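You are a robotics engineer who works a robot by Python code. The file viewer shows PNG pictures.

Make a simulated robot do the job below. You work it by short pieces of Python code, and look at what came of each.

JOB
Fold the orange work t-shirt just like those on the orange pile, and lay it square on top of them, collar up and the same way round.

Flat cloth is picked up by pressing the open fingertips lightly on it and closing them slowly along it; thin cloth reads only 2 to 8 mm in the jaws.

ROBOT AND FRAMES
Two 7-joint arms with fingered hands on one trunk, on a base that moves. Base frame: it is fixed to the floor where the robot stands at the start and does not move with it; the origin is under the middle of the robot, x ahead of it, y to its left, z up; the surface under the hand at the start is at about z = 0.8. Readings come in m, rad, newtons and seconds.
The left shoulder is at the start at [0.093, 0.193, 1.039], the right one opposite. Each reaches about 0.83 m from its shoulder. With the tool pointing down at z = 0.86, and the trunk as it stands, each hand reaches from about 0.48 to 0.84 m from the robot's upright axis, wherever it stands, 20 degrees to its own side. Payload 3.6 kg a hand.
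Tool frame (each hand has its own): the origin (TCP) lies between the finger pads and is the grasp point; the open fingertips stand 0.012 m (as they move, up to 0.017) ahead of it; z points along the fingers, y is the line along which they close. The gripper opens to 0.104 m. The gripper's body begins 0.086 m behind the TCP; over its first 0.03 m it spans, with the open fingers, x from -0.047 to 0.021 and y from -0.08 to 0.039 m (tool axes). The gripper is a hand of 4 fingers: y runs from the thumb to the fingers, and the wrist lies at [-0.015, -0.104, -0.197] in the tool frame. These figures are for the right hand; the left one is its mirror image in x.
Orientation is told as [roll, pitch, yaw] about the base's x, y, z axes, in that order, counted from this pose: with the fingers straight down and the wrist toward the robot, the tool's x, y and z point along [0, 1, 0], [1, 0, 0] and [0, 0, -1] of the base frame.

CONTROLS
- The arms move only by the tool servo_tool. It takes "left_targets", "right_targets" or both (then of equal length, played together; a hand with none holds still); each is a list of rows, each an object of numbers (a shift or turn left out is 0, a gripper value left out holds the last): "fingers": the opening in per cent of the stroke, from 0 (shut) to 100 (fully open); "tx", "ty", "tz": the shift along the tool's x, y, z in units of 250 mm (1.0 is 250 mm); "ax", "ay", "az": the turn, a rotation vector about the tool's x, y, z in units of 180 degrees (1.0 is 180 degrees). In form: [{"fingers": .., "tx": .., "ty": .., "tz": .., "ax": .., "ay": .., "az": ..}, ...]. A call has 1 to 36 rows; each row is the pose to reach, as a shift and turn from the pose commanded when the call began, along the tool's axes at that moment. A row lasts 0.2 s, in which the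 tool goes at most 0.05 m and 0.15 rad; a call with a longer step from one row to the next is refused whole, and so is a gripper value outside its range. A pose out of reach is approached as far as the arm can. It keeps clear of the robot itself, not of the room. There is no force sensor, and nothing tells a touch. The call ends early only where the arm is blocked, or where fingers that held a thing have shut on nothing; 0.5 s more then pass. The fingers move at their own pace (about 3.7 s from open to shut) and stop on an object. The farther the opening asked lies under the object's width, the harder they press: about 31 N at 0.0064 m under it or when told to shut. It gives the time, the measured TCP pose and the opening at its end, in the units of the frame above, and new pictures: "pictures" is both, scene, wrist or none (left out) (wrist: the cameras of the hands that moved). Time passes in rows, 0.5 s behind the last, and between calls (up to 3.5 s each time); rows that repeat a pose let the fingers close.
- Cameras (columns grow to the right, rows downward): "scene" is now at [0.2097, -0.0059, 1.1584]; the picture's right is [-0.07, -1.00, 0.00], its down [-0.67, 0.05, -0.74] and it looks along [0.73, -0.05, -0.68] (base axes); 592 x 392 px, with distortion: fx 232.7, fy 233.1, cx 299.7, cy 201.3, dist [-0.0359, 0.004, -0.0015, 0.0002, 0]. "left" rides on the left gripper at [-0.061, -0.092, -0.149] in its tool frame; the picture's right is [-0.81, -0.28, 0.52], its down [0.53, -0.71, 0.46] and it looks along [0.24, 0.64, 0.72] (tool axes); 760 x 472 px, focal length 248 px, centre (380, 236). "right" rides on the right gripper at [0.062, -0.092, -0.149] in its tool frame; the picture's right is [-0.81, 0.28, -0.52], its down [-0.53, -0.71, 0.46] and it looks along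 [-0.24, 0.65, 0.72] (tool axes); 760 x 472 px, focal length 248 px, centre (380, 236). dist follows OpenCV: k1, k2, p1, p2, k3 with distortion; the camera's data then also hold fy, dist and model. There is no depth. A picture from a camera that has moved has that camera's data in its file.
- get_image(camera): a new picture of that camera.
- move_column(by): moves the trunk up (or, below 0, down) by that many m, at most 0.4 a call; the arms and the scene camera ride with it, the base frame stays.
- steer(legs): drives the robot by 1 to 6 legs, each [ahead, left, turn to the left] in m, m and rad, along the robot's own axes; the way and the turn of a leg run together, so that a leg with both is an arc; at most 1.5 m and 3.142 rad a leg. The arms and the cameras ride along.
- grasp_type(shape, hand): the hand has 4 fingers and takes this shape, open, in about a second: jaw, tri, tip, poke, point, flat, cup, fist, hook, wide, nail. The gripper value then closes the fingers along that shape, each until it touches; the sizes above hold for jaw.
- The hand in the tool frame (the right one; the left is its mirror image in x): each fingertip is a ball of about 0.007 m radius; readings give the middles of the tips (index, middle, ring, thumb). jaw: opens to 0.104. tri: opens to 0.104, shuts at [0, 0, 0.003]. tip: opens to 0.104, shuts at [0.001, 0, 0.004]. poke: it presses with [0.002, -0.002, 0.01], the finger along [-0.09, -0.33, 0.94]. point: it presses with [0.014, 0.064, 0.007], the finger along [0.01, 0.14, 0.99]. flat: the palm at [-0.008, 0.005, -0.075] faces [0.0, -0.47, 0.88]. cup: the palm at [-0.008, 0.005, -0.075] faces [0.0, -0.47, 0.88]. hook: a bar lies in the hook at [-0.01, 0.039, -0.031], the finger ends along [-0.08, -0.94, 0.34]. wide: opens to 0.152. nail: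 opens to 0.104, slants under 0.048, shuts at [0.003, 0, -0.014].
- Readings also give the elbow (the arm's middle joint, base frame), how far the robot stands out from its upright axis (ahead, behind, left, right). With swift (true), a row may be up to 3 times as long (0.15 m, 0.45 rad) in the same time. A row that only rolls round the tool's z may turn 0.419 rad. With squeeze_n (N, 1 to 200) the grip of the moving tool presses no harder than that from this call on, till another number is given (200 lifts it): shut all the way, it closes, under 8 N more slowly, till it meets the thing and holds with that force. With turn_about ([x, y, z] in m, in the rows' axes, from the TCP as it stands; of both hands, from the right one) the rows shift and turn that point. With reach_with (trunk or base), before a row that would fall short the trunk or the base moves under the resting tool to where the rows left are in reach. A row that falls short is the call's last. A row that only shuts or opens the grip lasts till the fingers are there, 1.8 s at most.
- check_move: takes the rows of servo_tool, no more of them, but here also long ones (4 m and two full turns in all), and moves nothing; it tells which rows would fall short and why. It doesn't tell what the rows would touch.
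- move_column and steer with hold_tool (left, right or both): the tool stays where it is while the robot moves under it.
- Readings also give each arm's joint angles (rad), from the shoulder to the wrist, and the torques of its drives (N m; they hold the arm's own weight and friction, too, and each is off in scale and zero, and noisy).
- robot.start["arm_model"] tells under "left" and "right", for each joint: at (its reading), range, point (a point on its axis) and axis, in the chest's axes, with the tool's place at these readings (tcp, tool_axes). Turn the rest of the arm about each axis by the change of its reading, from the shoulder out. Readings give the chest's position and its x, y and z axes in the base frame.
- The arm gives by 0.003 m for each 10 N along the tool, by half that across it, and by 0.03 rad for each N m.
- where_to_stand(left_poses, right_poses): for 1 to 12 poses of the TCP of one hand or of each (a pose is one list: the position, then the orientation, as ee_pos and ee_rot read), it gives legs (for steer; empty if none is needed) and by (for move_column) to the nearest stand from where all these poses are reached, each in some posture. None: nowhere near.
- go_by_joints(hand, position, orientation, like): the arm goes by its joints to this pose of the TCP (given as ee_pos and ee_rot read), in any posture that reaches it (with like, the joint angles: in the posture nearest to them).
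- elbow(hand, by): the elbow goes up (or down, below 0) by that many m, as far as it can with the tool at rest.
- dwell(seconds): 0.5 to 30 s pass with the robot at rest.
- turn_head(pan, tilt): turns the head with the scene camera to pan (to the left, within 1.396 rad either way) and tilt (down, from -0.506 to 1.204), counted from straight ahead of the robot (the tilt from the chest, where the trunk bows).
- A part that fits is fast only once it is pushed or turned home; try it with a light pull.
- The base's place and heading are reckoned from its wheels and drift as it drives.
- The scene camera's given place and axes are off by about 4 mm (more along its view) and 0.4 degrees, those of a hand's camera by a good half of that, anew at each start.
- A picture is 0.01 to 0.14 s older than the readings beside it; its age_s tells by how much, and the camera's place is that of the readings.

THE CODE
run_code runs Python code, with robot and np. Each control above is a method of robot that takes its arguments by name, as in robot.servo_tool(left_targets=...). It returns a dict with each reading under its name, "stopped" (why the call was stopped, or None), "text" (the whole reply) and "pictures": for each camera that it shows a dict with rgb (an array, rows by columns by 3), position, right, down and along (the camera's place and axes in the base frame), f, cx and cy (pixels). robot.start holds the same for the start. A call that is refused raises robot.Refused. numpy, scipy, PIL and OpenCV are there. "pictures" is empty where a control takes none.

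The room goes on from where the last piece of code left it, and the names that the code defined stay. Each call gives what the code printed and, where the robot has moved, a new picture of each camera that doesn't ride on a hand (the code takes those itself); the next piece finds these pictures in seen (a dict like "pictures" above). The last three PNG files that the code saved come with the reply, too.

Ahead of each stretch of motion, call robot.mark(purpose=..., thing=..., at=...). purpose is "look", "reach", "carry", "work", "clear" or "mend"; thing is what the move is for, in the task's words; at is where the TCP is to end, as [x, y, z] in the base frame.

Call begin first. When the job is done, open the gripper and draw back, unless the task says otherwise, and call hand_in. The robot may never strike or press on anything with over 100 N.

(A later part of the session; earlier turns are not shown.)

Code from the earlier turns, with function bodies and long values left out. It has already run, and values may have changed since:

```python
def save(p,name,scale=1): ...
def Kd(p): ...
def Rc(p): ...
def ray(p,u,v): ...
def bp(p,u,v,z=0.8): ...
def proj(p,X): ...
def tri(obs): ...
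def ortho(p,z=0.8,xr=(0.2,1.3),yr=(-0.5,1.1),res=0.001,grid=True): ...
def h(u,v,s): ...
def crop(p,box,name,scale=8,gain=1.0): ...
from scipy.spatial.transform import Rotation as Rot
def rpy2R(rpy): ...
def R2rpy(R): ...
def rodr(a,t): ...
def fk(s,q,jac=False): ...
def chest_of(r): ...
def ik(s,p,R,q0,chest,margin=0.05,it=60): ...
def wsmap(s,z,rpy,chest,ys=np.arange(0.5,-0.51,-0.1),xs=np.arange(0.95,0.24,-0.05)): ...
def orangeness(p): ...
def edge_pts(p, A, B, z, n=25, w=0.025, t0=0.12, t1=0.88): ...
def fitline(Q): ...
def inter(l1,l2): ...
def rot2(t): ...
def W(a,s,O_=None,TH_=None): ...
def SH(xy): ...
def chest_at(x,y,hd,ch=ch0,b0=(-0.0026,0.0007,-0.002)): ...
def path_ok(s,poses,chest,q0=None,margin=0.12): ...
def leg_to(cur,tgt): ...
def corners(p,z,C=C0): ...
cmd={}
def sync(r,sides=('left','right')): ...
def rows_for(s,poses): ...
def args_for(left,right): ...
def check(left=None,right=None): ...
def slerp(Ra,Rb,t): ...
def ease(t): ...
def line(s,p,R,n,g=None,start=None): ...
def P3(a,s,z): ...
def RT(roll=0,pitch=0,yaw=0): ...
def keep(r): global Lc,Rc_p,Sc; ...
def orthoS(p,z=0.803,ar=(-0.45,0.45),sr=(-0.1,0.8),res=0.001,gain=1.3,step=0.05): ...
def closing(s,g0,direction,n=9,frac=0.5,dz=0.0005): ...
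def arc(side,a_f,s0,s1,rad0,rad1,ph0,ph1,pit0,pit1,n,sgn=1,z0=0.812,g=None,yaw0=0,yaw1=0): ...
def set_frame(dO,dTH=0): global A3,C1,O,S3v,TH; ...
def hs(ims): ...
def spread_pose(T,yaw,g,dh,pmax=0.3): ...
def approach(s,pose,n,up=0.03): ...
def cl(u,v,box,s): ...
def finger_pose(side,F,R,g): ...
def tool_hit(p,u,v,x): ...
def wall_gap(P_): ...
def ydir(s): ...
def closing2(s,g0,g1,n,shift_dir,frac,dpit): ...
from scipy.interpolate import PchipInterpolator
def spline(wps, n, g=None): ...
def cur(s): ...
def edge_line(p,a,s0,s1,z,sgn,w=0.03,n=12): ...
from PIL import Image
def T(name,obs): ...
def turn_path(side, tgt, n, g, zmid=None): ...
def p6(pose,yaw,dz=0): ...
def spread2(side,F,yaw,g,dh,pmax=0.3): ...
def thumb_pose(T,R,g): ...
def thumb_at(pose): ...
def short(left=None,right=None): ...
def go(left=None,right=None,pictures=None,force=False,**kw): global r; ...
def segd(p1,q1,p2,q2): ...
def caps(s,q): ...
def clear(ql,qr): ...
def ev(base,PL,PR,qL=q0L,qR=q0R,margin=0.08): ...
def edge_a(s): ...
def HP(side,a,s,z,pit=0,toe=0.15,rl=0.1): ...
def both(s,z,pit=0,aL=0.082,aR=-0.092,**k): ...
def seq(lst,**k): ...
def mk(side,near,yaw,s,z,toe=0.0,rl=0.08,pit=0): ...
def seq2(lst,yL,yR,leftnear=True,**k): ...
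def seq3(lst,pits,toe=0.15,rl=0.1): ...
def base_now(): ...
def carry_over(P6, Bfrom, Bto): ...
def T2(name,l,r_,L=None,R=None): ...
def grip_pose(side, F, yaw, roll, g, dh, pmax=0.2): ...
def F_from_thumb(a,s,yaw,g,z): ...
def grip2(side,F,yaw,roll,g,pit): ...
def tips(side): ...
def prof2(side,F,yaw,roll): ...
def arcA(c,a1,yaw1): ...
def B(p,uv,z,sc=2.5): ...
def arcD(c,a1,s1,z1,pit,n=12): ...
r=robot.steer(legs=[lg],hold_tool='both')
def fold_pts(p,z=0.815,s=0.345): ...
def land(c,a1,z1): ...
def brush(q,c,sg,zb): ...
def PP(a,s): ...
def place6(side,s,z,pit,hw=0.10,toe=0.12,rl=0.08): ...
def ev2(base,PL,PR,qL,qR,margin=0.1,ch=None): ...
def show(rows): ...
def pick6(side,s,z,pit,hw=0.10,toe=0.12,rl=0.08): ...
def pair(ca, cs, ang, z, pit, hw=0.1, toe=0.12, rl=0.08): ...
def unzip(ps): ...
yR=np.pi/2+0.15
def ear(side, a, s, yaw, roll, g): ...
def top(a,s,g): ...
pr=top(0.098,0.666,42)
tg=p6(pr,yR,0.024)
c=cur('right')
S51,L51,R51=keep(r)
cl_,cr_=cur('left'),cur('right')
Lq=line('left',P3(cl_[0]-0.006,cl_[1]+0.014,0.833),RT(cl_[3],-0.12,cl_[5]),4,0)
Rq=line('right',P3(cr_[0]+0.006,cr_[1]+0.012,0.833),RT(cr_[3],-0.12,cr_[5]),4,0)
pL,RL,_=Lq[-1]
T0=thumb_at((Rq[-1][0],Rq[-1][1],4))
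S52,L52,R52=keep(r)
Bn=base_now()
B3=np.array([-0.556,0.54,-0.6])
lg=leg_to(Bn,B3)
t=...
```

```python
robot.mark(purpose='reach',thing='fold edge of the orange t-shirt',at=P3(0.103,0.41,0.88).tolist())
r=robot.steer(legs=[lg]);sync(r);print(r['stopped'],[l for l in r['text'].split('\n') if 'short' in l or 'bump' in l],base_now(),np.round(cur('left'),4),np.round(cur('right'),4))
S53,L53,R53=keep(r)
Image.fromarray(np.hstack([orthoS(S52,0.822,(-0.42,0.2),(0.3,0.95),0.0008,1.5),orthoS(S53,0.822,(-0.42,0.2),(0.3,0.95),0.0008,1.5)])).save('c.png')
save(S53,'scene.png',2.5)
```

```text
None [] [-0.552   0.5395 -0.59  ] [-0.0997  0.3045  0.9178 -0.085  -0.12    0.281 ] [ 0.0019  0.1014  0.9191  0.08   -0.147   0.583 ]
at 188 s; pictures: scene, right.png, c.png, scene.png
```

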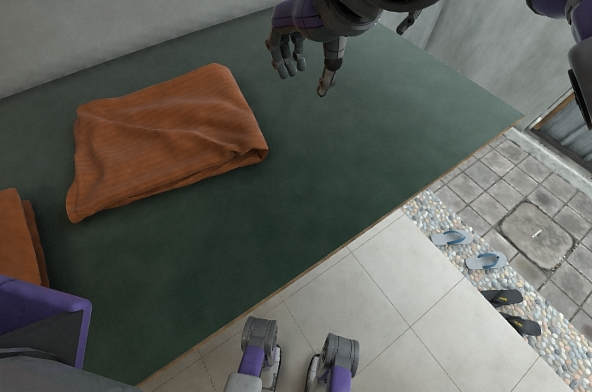

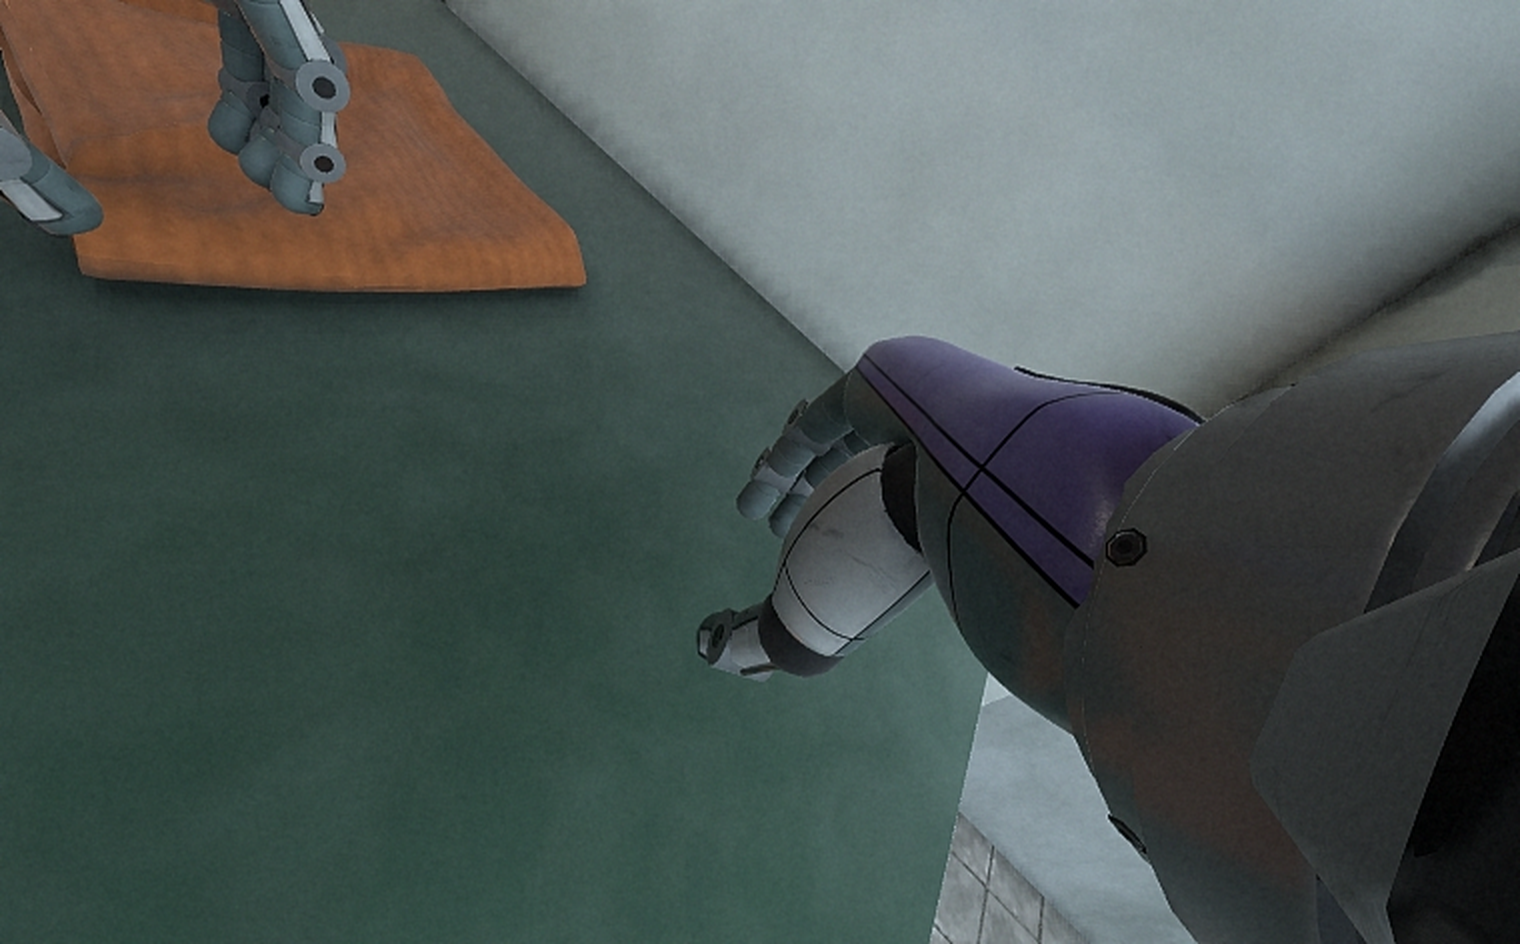

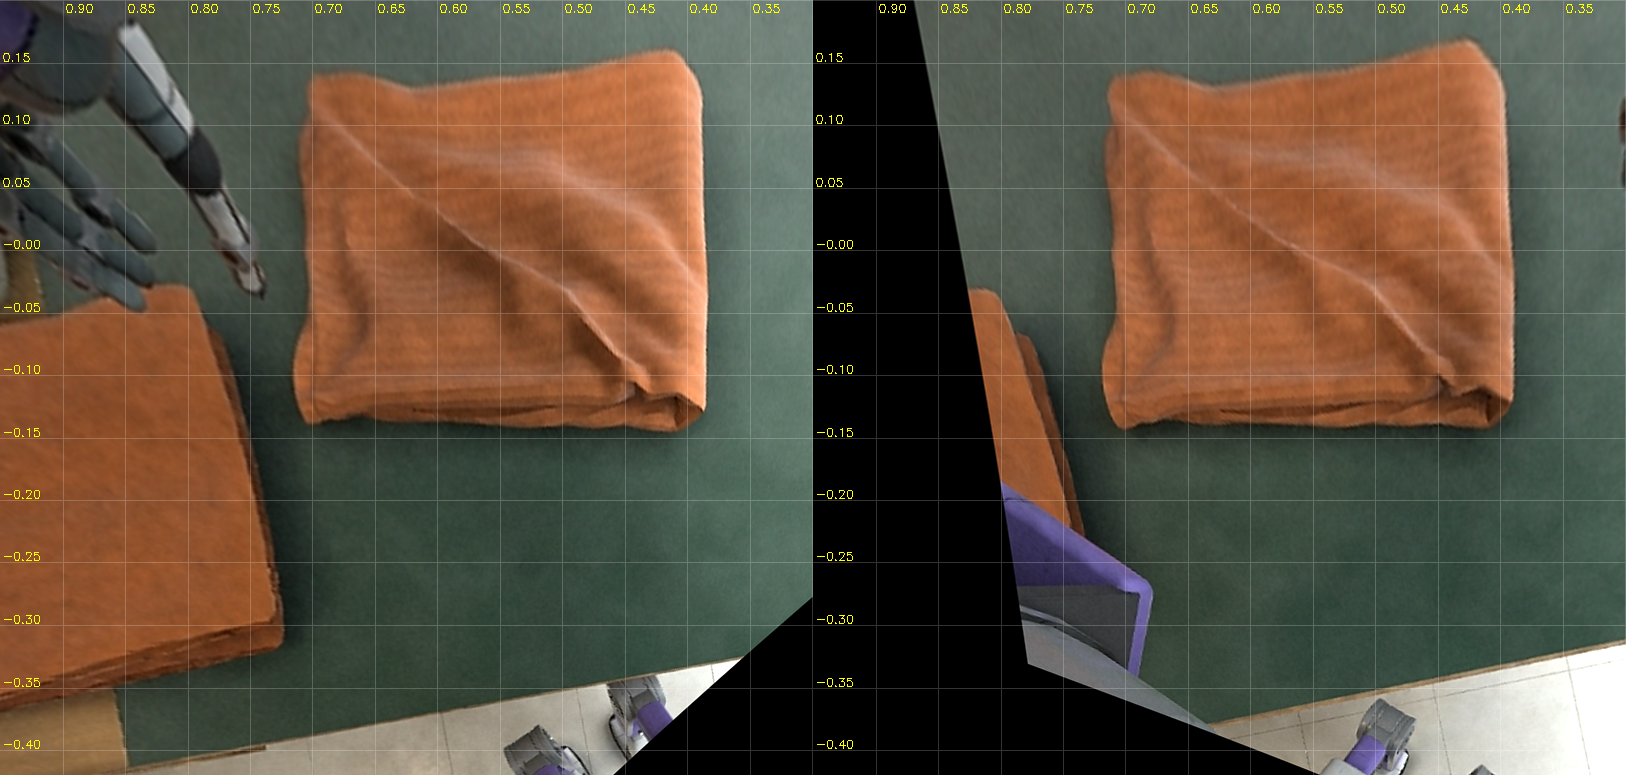

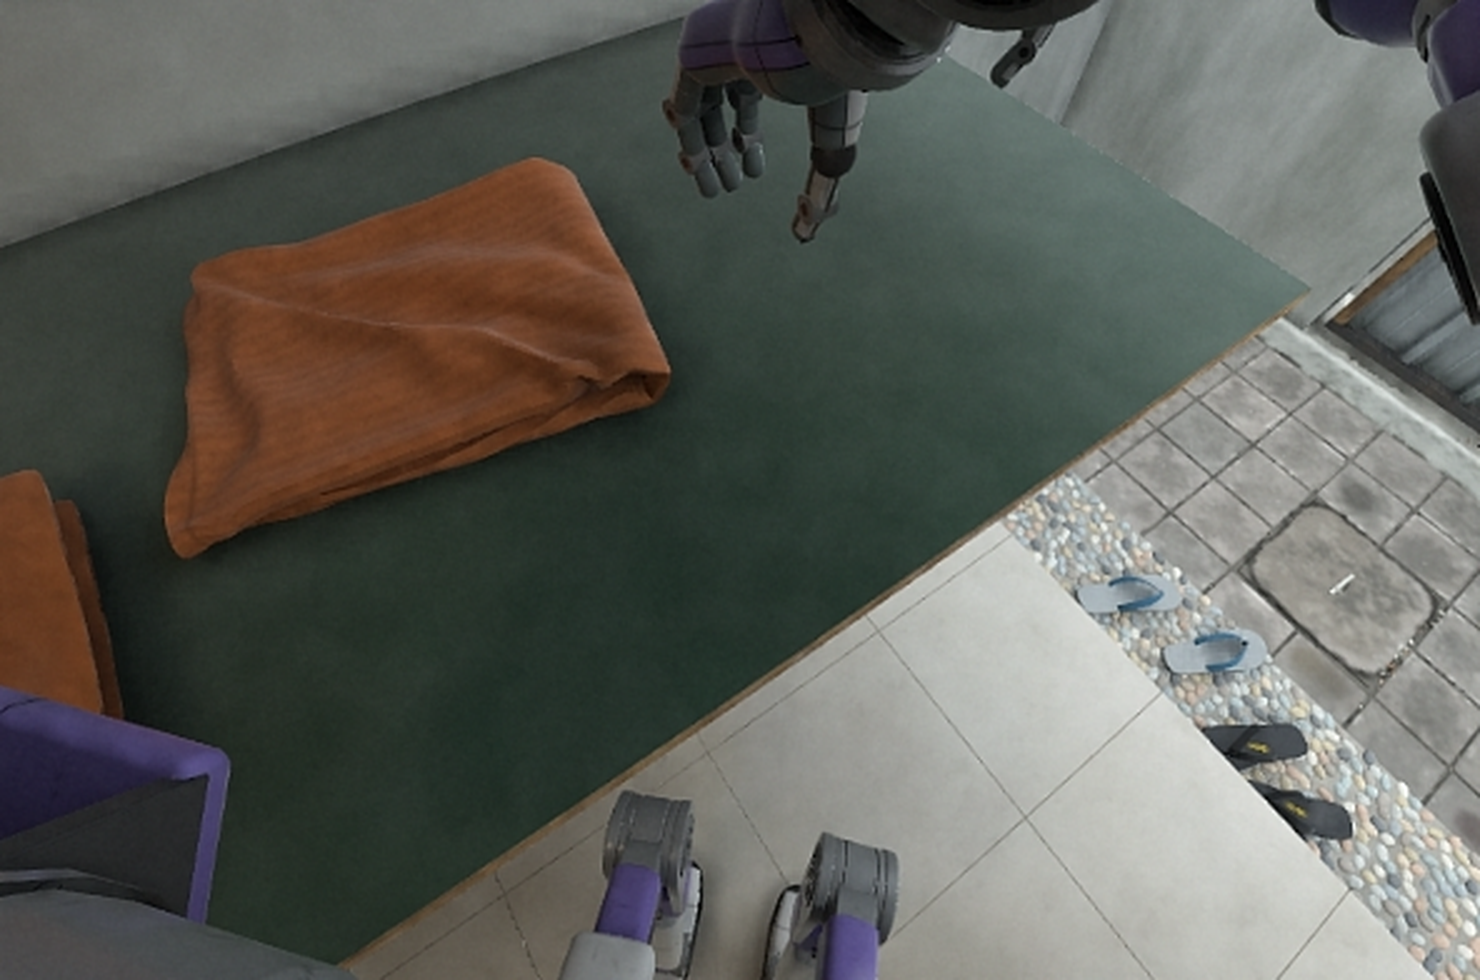

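```python
def pair_now():
    l,r_=cur('left'),cur('right');d=np.array(l[:2])-np.array(r_[:2]);ang=np.arctan2(d[1],d[0])
    return (l[0]+r_[0])/2,(l[1]+r_[1])/2,ang,np.linalg.norm(d)/2,l,r_
def pair_path(wps,n,g,lin=0.0):
    # wps rows: t,ca,cs,ang,z,pit,hw,toe,rl
    wps=np.array(wps,float);f=PchipInterpolator(wps[:,0],wps[:,1:]);Lq=[];Rq=[]
    for i in range(1,n+1):
        t=i/n;v=f(wps[0,0]+(wps[-1,0]-wps[0,0])*(lin*t+(1-lin)*ease(t)));a,b=pair(*v)
        Lq.append((P3(*a[:3]),RT(*a[3:]),g));Rq.append((P3(*b[:3]),RT(*b[3:]),g))
    return Lq,Rq
def steps(side,q):
    p,R=cmd[side];mx=[0,0]
    for p2,R2,_ in q:
        mx=[max(mx[0],np.linalg.norm(p2-p)),max(mx[1],Rot.from_matrix(R.T@R2).magnitude())];p,R=p2,R2
    return np.round(mx,3)
ca,cs,ang,hw,l_,r_=pair_now();print(ca,cs,ang,hw,(r_[5]-l_[5])/2,(l_[5]+r_[5])/2+np.pi/2)
Lq,Rq=pair_path([[0,ca,cs,ang,0.918,-0.13,hw,0.15,0.08],[0.5,-0.01,0.30,1.0,0.915,0.05,0.108,0.14,0.08],[1,0.006,0.395,0.0,0.895,0.3,0.103,0.12,0.08]],18,42,0.6)
print(steps('left',Lq),steps('right',Rq),short(Lq,Rq))
robot.mark(purpose='reach',thing='fold edge of the orange t-shirt',at=Lq[-1][0].tolist())
go(Lq,Rq,'both');S54,L54,R54=keep(r)
```

```text
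-0.04890189290993216 0.20291748524900152 2.0347689683419103 0.11357241082234716 0.15100000000000002 2.002796326794897
[0.021 0.125] [0.022 0.129] []
left pos [0.1088 0.3945 0.8945] err [-0.0005 -0.0003 -0.0005] rot [-0.079, 0.304, -2.283] w 0.0429 q [2.386, 0.641, -1.691, 0.934, 1.99, -1.463, -0.778] tq [17.59, -1.6, 6.08, -0.68, 0.36, 0.14, 0.13]
right pos [-0.0969  0.3949  0.8951] err [ 0.     -0.0001  0.0001] rot [0.084, 0.302, -2.04] w 0.0429 q [2.388, -0.072, -1.527, 1.546, 1.487, -1.833, 2.482] tq [15.04, 2.45, 5.82, -0.26, -0.25, -0.16, -0.09]
at 192 s; pictures: scene, scene.png, left.png, right.png
```

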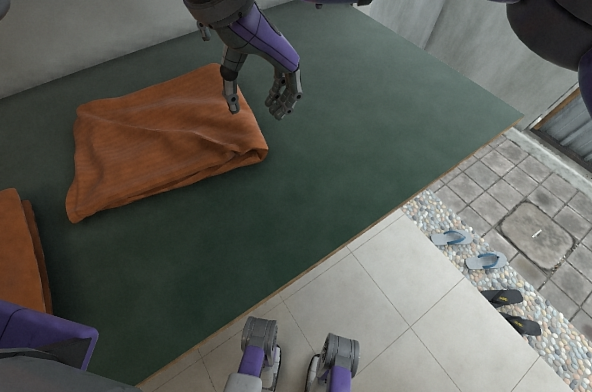

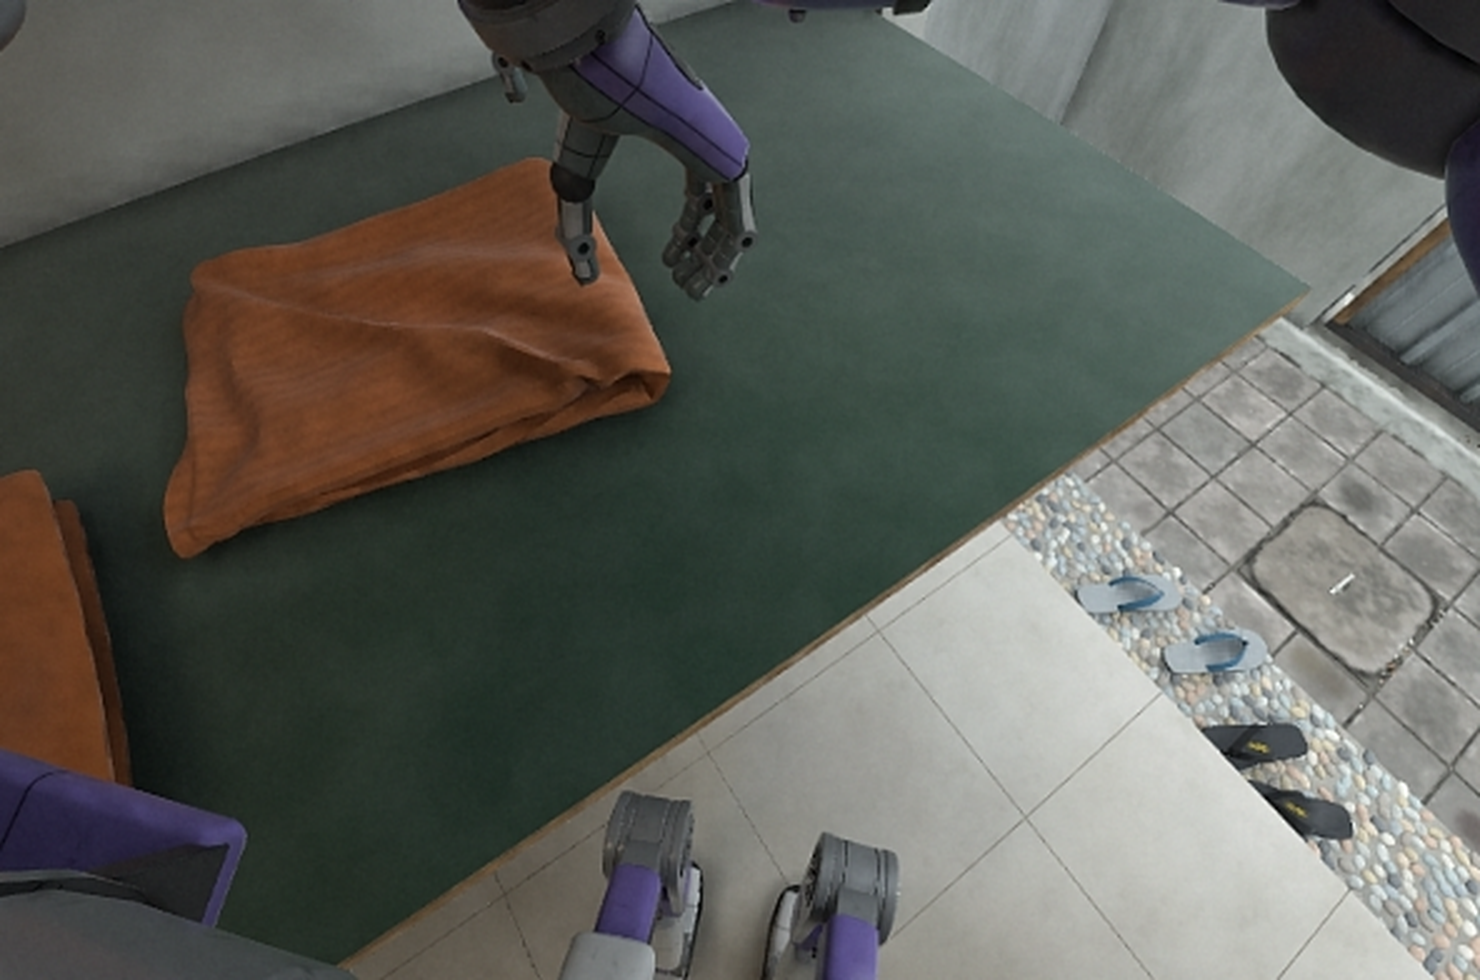

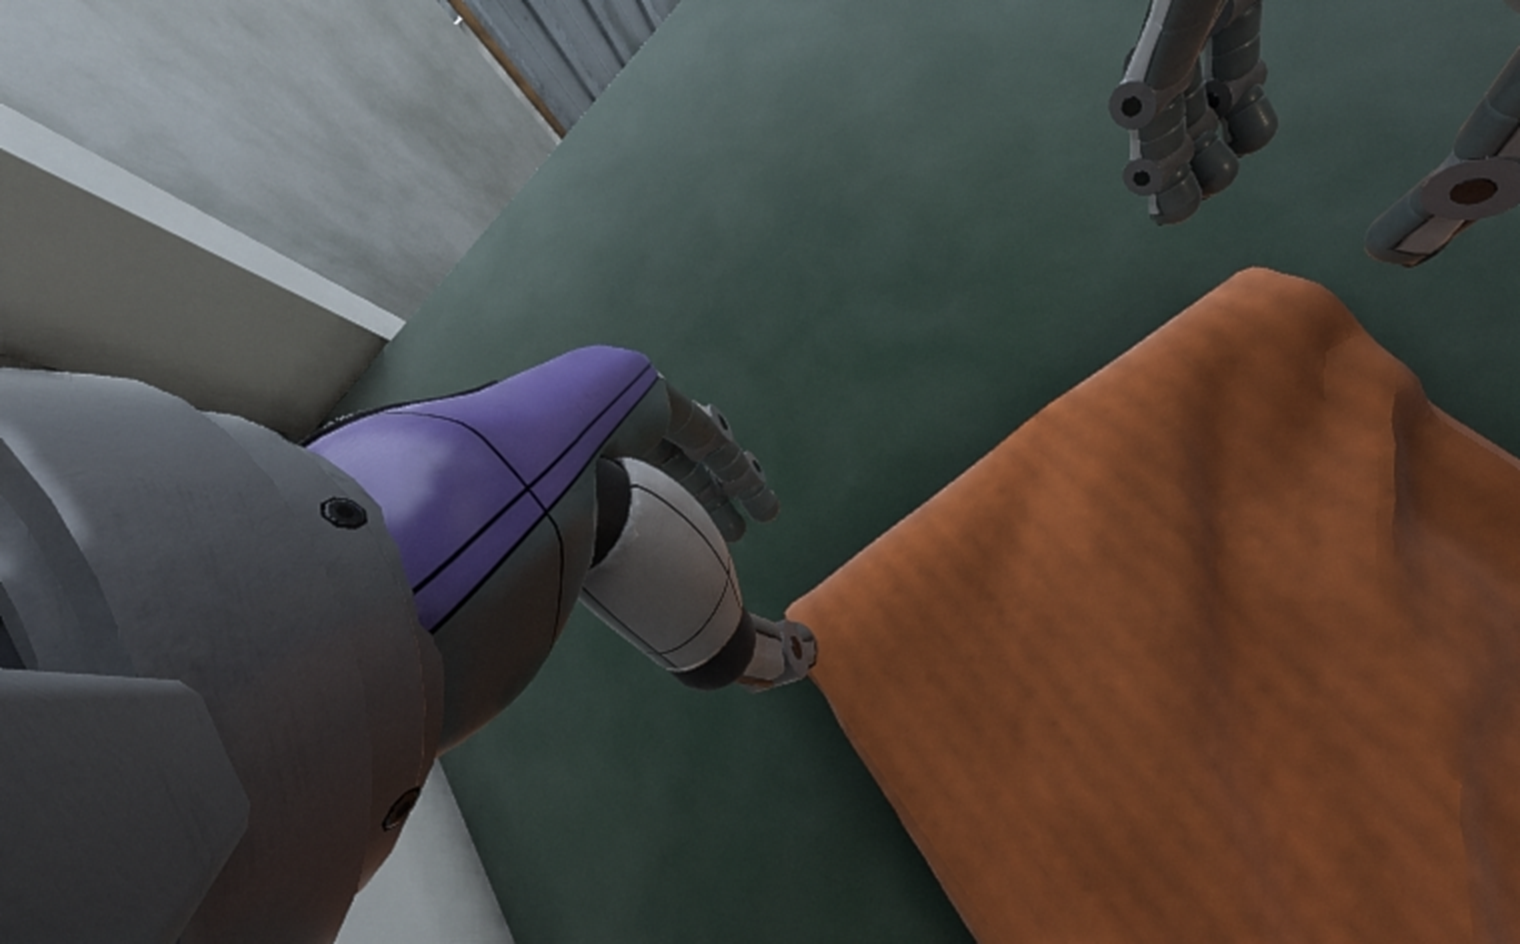

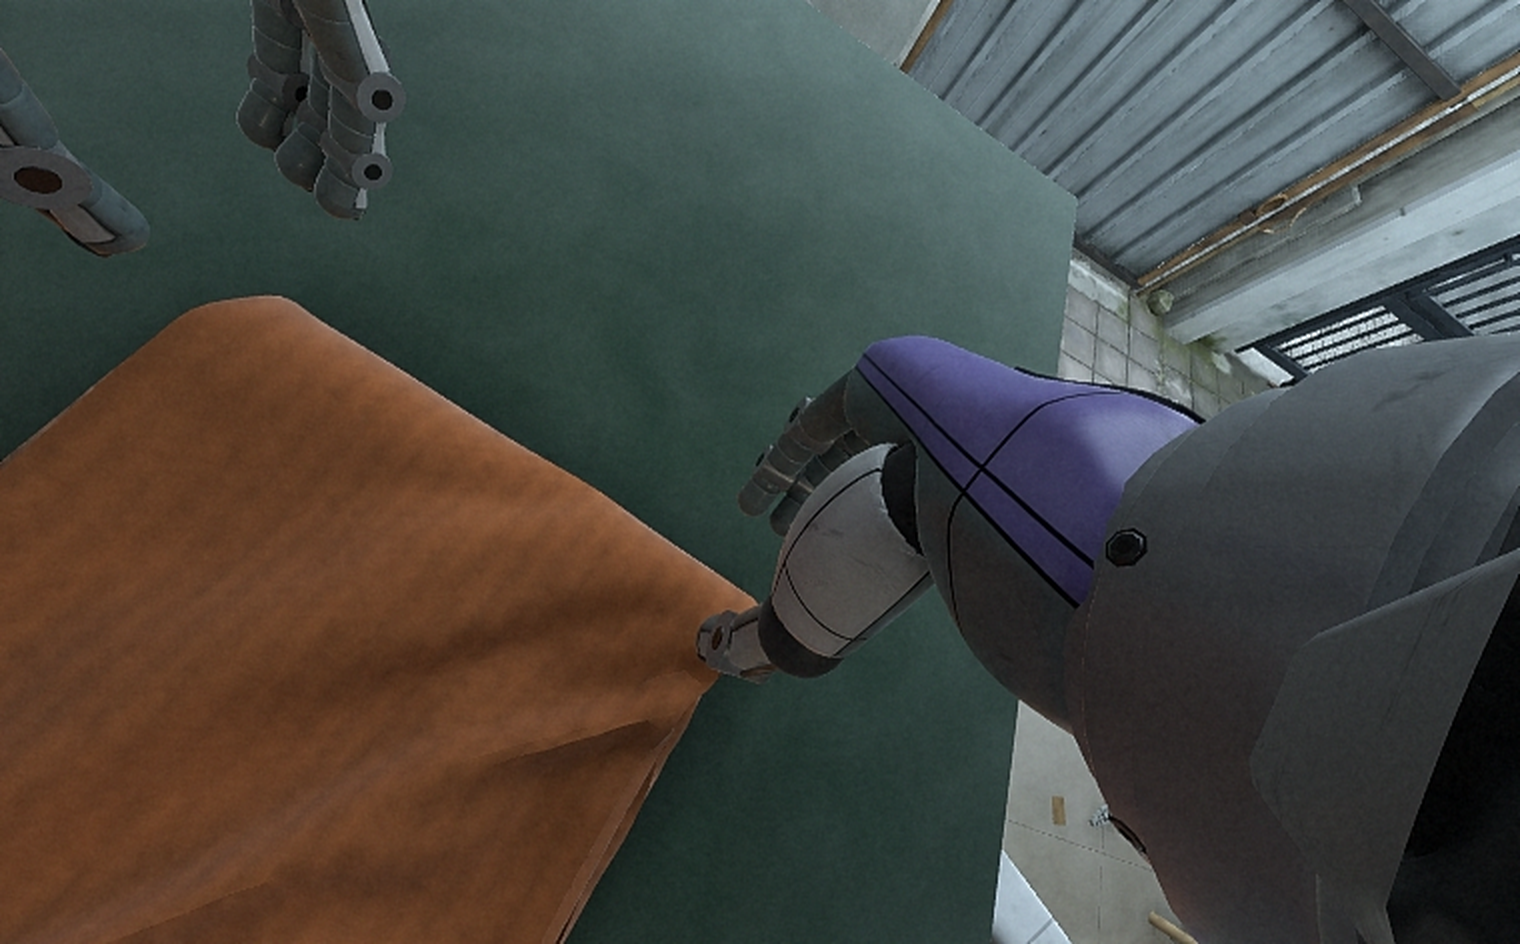

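```python
def tangents(p,a,z0):
    uv=edge_pts(p,W(a-0.008,0.39),W(a+0.008,0.39),z0,n=3,w=0.035,t0=0,t1=1)
    if len(uv)==0: return None
    u,v=uv.mean(0);return [round(float(SH(bp(p,u,v,z))[1]),4) for z in(0.80,0.81,0.82,0.83,0.84)]
for a in(-0.10,0.0,0.105):
    print('a',a)
    for nm,p,z0 in(('S54',S54,0.822),('L54',L54,0.825),('R54',R54,0.825),('R53',R53,0.805),('L53',L53,0.805)):
        print('  ',nm,tangents(p,a,z0))
T('near corner',[(S54,*h(670,373,2.5)),(R53,*h(82,272,2))])
T('near top',[(S54,*h(637,372,2.5)),(L54,*h(1325,288,2))])
T('far corner',[(L54,*h(787,612,2)),(R54,*h(283,296,2)),(S53,*h(570,170,2.5))])
T('far low',[(L54,*h(787,612,2)),(R53,*h(586,283,2))])
T('far top',[(S53,*h(535,157,2.5)),(R54,*h(195,309,2)),(R53,*h(575,233,2))])
print('far side',[B(L54,uv,0.825,2) for uv in[(830,700),(900,825),(960,920)]],'near side',[B(R54,uv,0.812,2) for uv in[(703,695),(640,815),(575,925)]])
crop(S54,(215,110,290,180),'a.png',14,1.8);save(L53,'b.png',2)
```

```text
a -0.1
   S54 [0.3853, 0.3871, 0.3888, 0.3906, 0.3923]
   L54 [0.3854, 0.3875, 0.3897, 0.3919, 0.3941]
   R54 [0.3833, 0.3855, 0.3877, 0.39, 0.3922]
   R53 [0.4086, 0.3959, 0.3832, 0.3704, 0.3577]
   L53 [0.4029, 0.3961, 0.3894, 0.3826, 0.3759]
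a 0.0
   S54 None
   L54 [0.3873, 0.3894, 0.3915, 0.3936, 0.3957]
   R54 [0.3854, 0.3876, 0.3897, 0.3918, 0.394]
   R53 [0.402, 0.3896, 0.3771, 0.3647, 0.3522]
   L53 None
a 0.105
   S54 None
   L54 [0.3937, 0.3956, 0.3974, 0.3993, 0.4012]
   R54 [0.3919, 0.3938, 0.3957, 0.3976, 0.3995]
   R53 [0.4093, 0.3966, 0.3838, 0.3711, 0.3584]
   L53 None
near corner [-0.1269  0.39    0.8225] [0.0041 0.0041]
near top [-0.1256  0.4159  0.8369] [0.0023 0.0023]
far corner [0.1278 0.3994 0.8259] [0.0017 0.0017 0.    ]
far low [0.1315 0.3986 0.8124] [0.0002 0.0002]
far top [0.1289 0.4242 0.8422] [0.0011 0.0011 0.0017]
far side [[0.1317, 0.4444], [0.1328, 0.4981], [0.1312, 0.5333]] near side [[-0.1268, 0.4395], [-0.1289, 0.4945], [-0.1279, 0.5378]]
at 192 s; pictures: a.png, b.png
```

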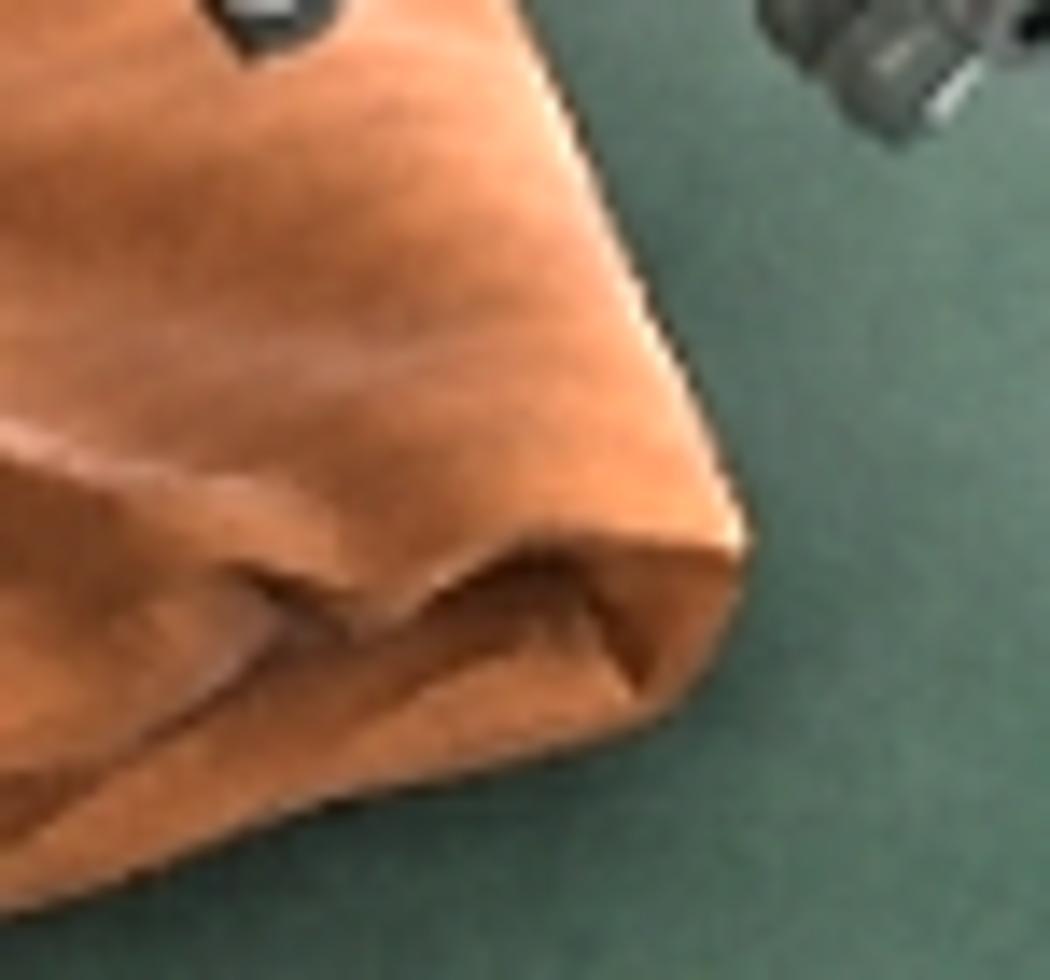

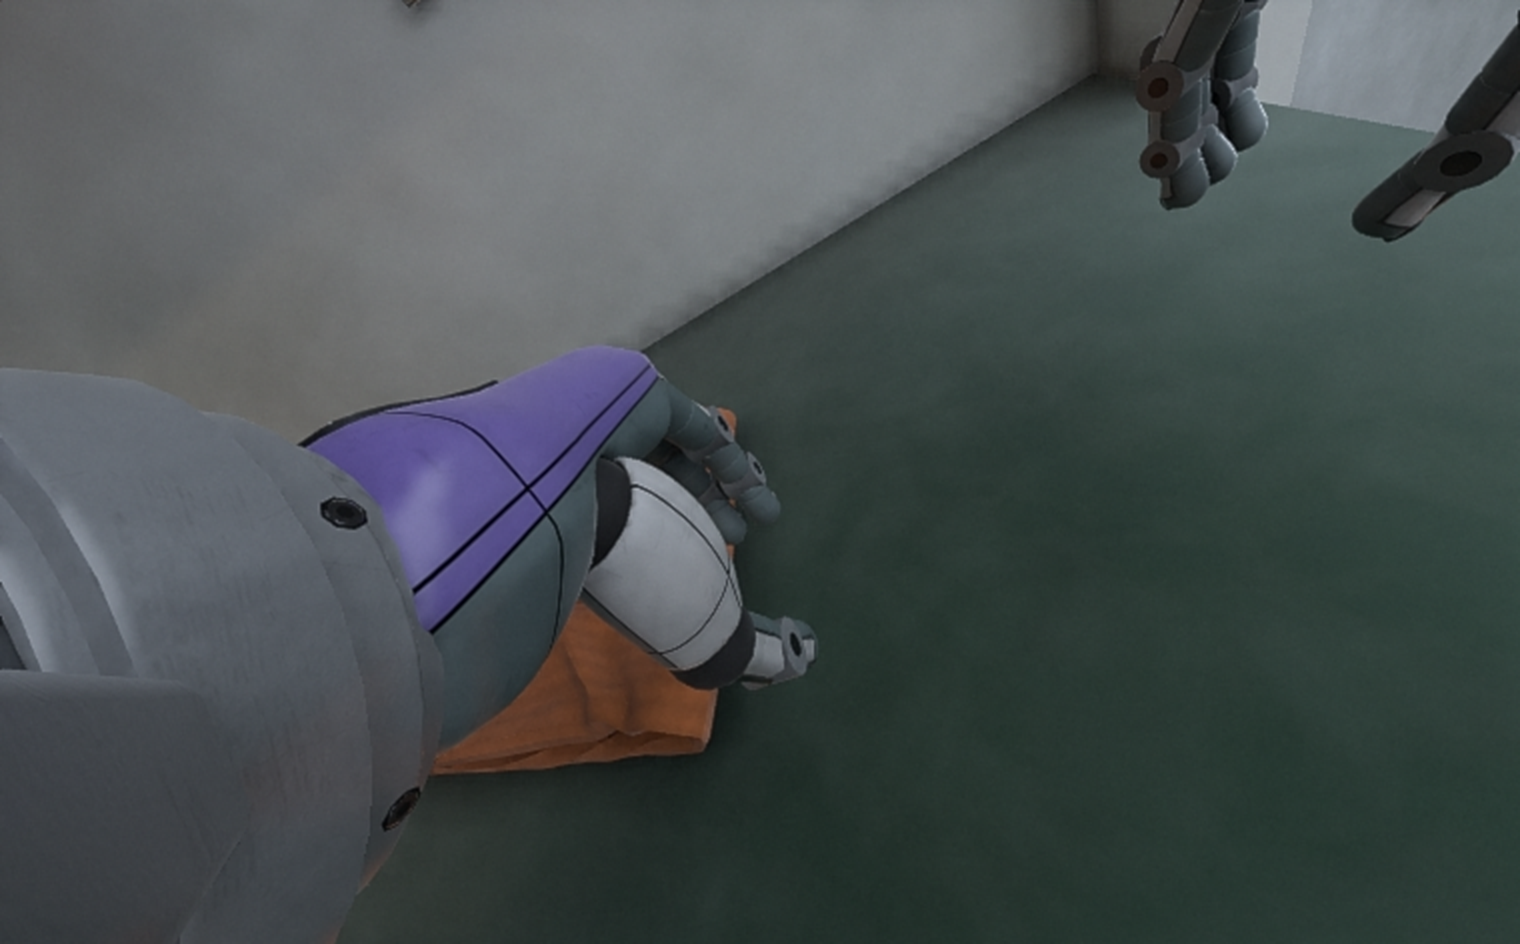

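```python
yLp=-np.pi/2-0.12;yRp=-np.pi/2+0.12
def scoop(side,Tp,g,pmax=0.42,zf=0.8052):
    sep=max(g,8)*0.00104+0.0145
    pit=min(pmax,np.arcsin(np.clip((Tp[2]-zf-0.001)/sep,0,0.9)))
    R=RT(-0.08 if side=='left' else 0.08,pit,yLp if side=='left' else yRp)
    return (np.array(Tp)-R@np.array([0,-sep/2,0.003]),R,g)
TLp=P3(0.105,0.444,0.8155);TRp=P3(-0.101,0.431,0.8155)
pl=scoop('left',TLp,45);pr=scoop('right',TRp,39)
print(p6(pl,yLp),p6(pr,yRp))
robot.mark(purpose='reach',thing='fold edge of the orange t-shirt',at=pl[0].tolist())
go(approach('left',pl,3,0.045)[:3]+[(pl[0]+[0,0,dz],pl[1],45) for dz in(0.028,0.014,0.005,0)],approach('right',pr,3,0.045)[:3]+[(pr[0]+[0,0,dz],pr[1],39) for dz in(0.028,0.014,0.005,0)],'both')
S55,L55,R55=keep(r);print(tips('left'));print(tips('right'))
```

```text
[np.float64(0.10155700164673978), np.float64(0.41344352908449405), np.float64(0.8138057899984701), np.float64(-0.07999999999999985), np.float64(0.15230099021679777), -1.6907963267948967] [np.float64(-0.09792922848824576), np.float64(0.4035305160435751), np.float64(0.8137974391375595), np.float64(0.07999999999999963), np.float64(0.16972027250527666), -1.4507963267948965]
left pos [0.1015 0.4126 0.8154] err [-0.0005 -0.0006  0.0016] rot [-0.08, 0.15, -2.283] w 0.0466 q [2.197, 0.826, -1.621, 1.133, 2.011, -1.236, -0.841] tq [13.7, -0.37, 5.63, -0.28, 0.2, 0.16, 0.07]
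right pos [-0.0976  0.403   0.8164] err [-0.     -0.0006  0.0026] rot [0.084, 0.168, -2.04] w 0.0411 q [2.309, -0.175, -1.712, 1.545, 1.365, -1.778, 2.585] tq [12.61, -0.15, 4.5, -0.15, 0.29, 0.07, -0.12]
[[0.0915 0.3846 0.807 ]
 [0.1087 0.3822 0.8067]
 [0.1253 0.3791 0.8076]
 [0.105  0.4443 0.8172]]
[[-0.0876  0.3776  0.808 ]
 [-0.1052  0.3762  0.8084]
 [-0.1221  0.3729  0.8089]
 [-0.1008  0.4319  0.8182]]
at 194 s; pictures: scene, scene.png, left.png, right.png
```

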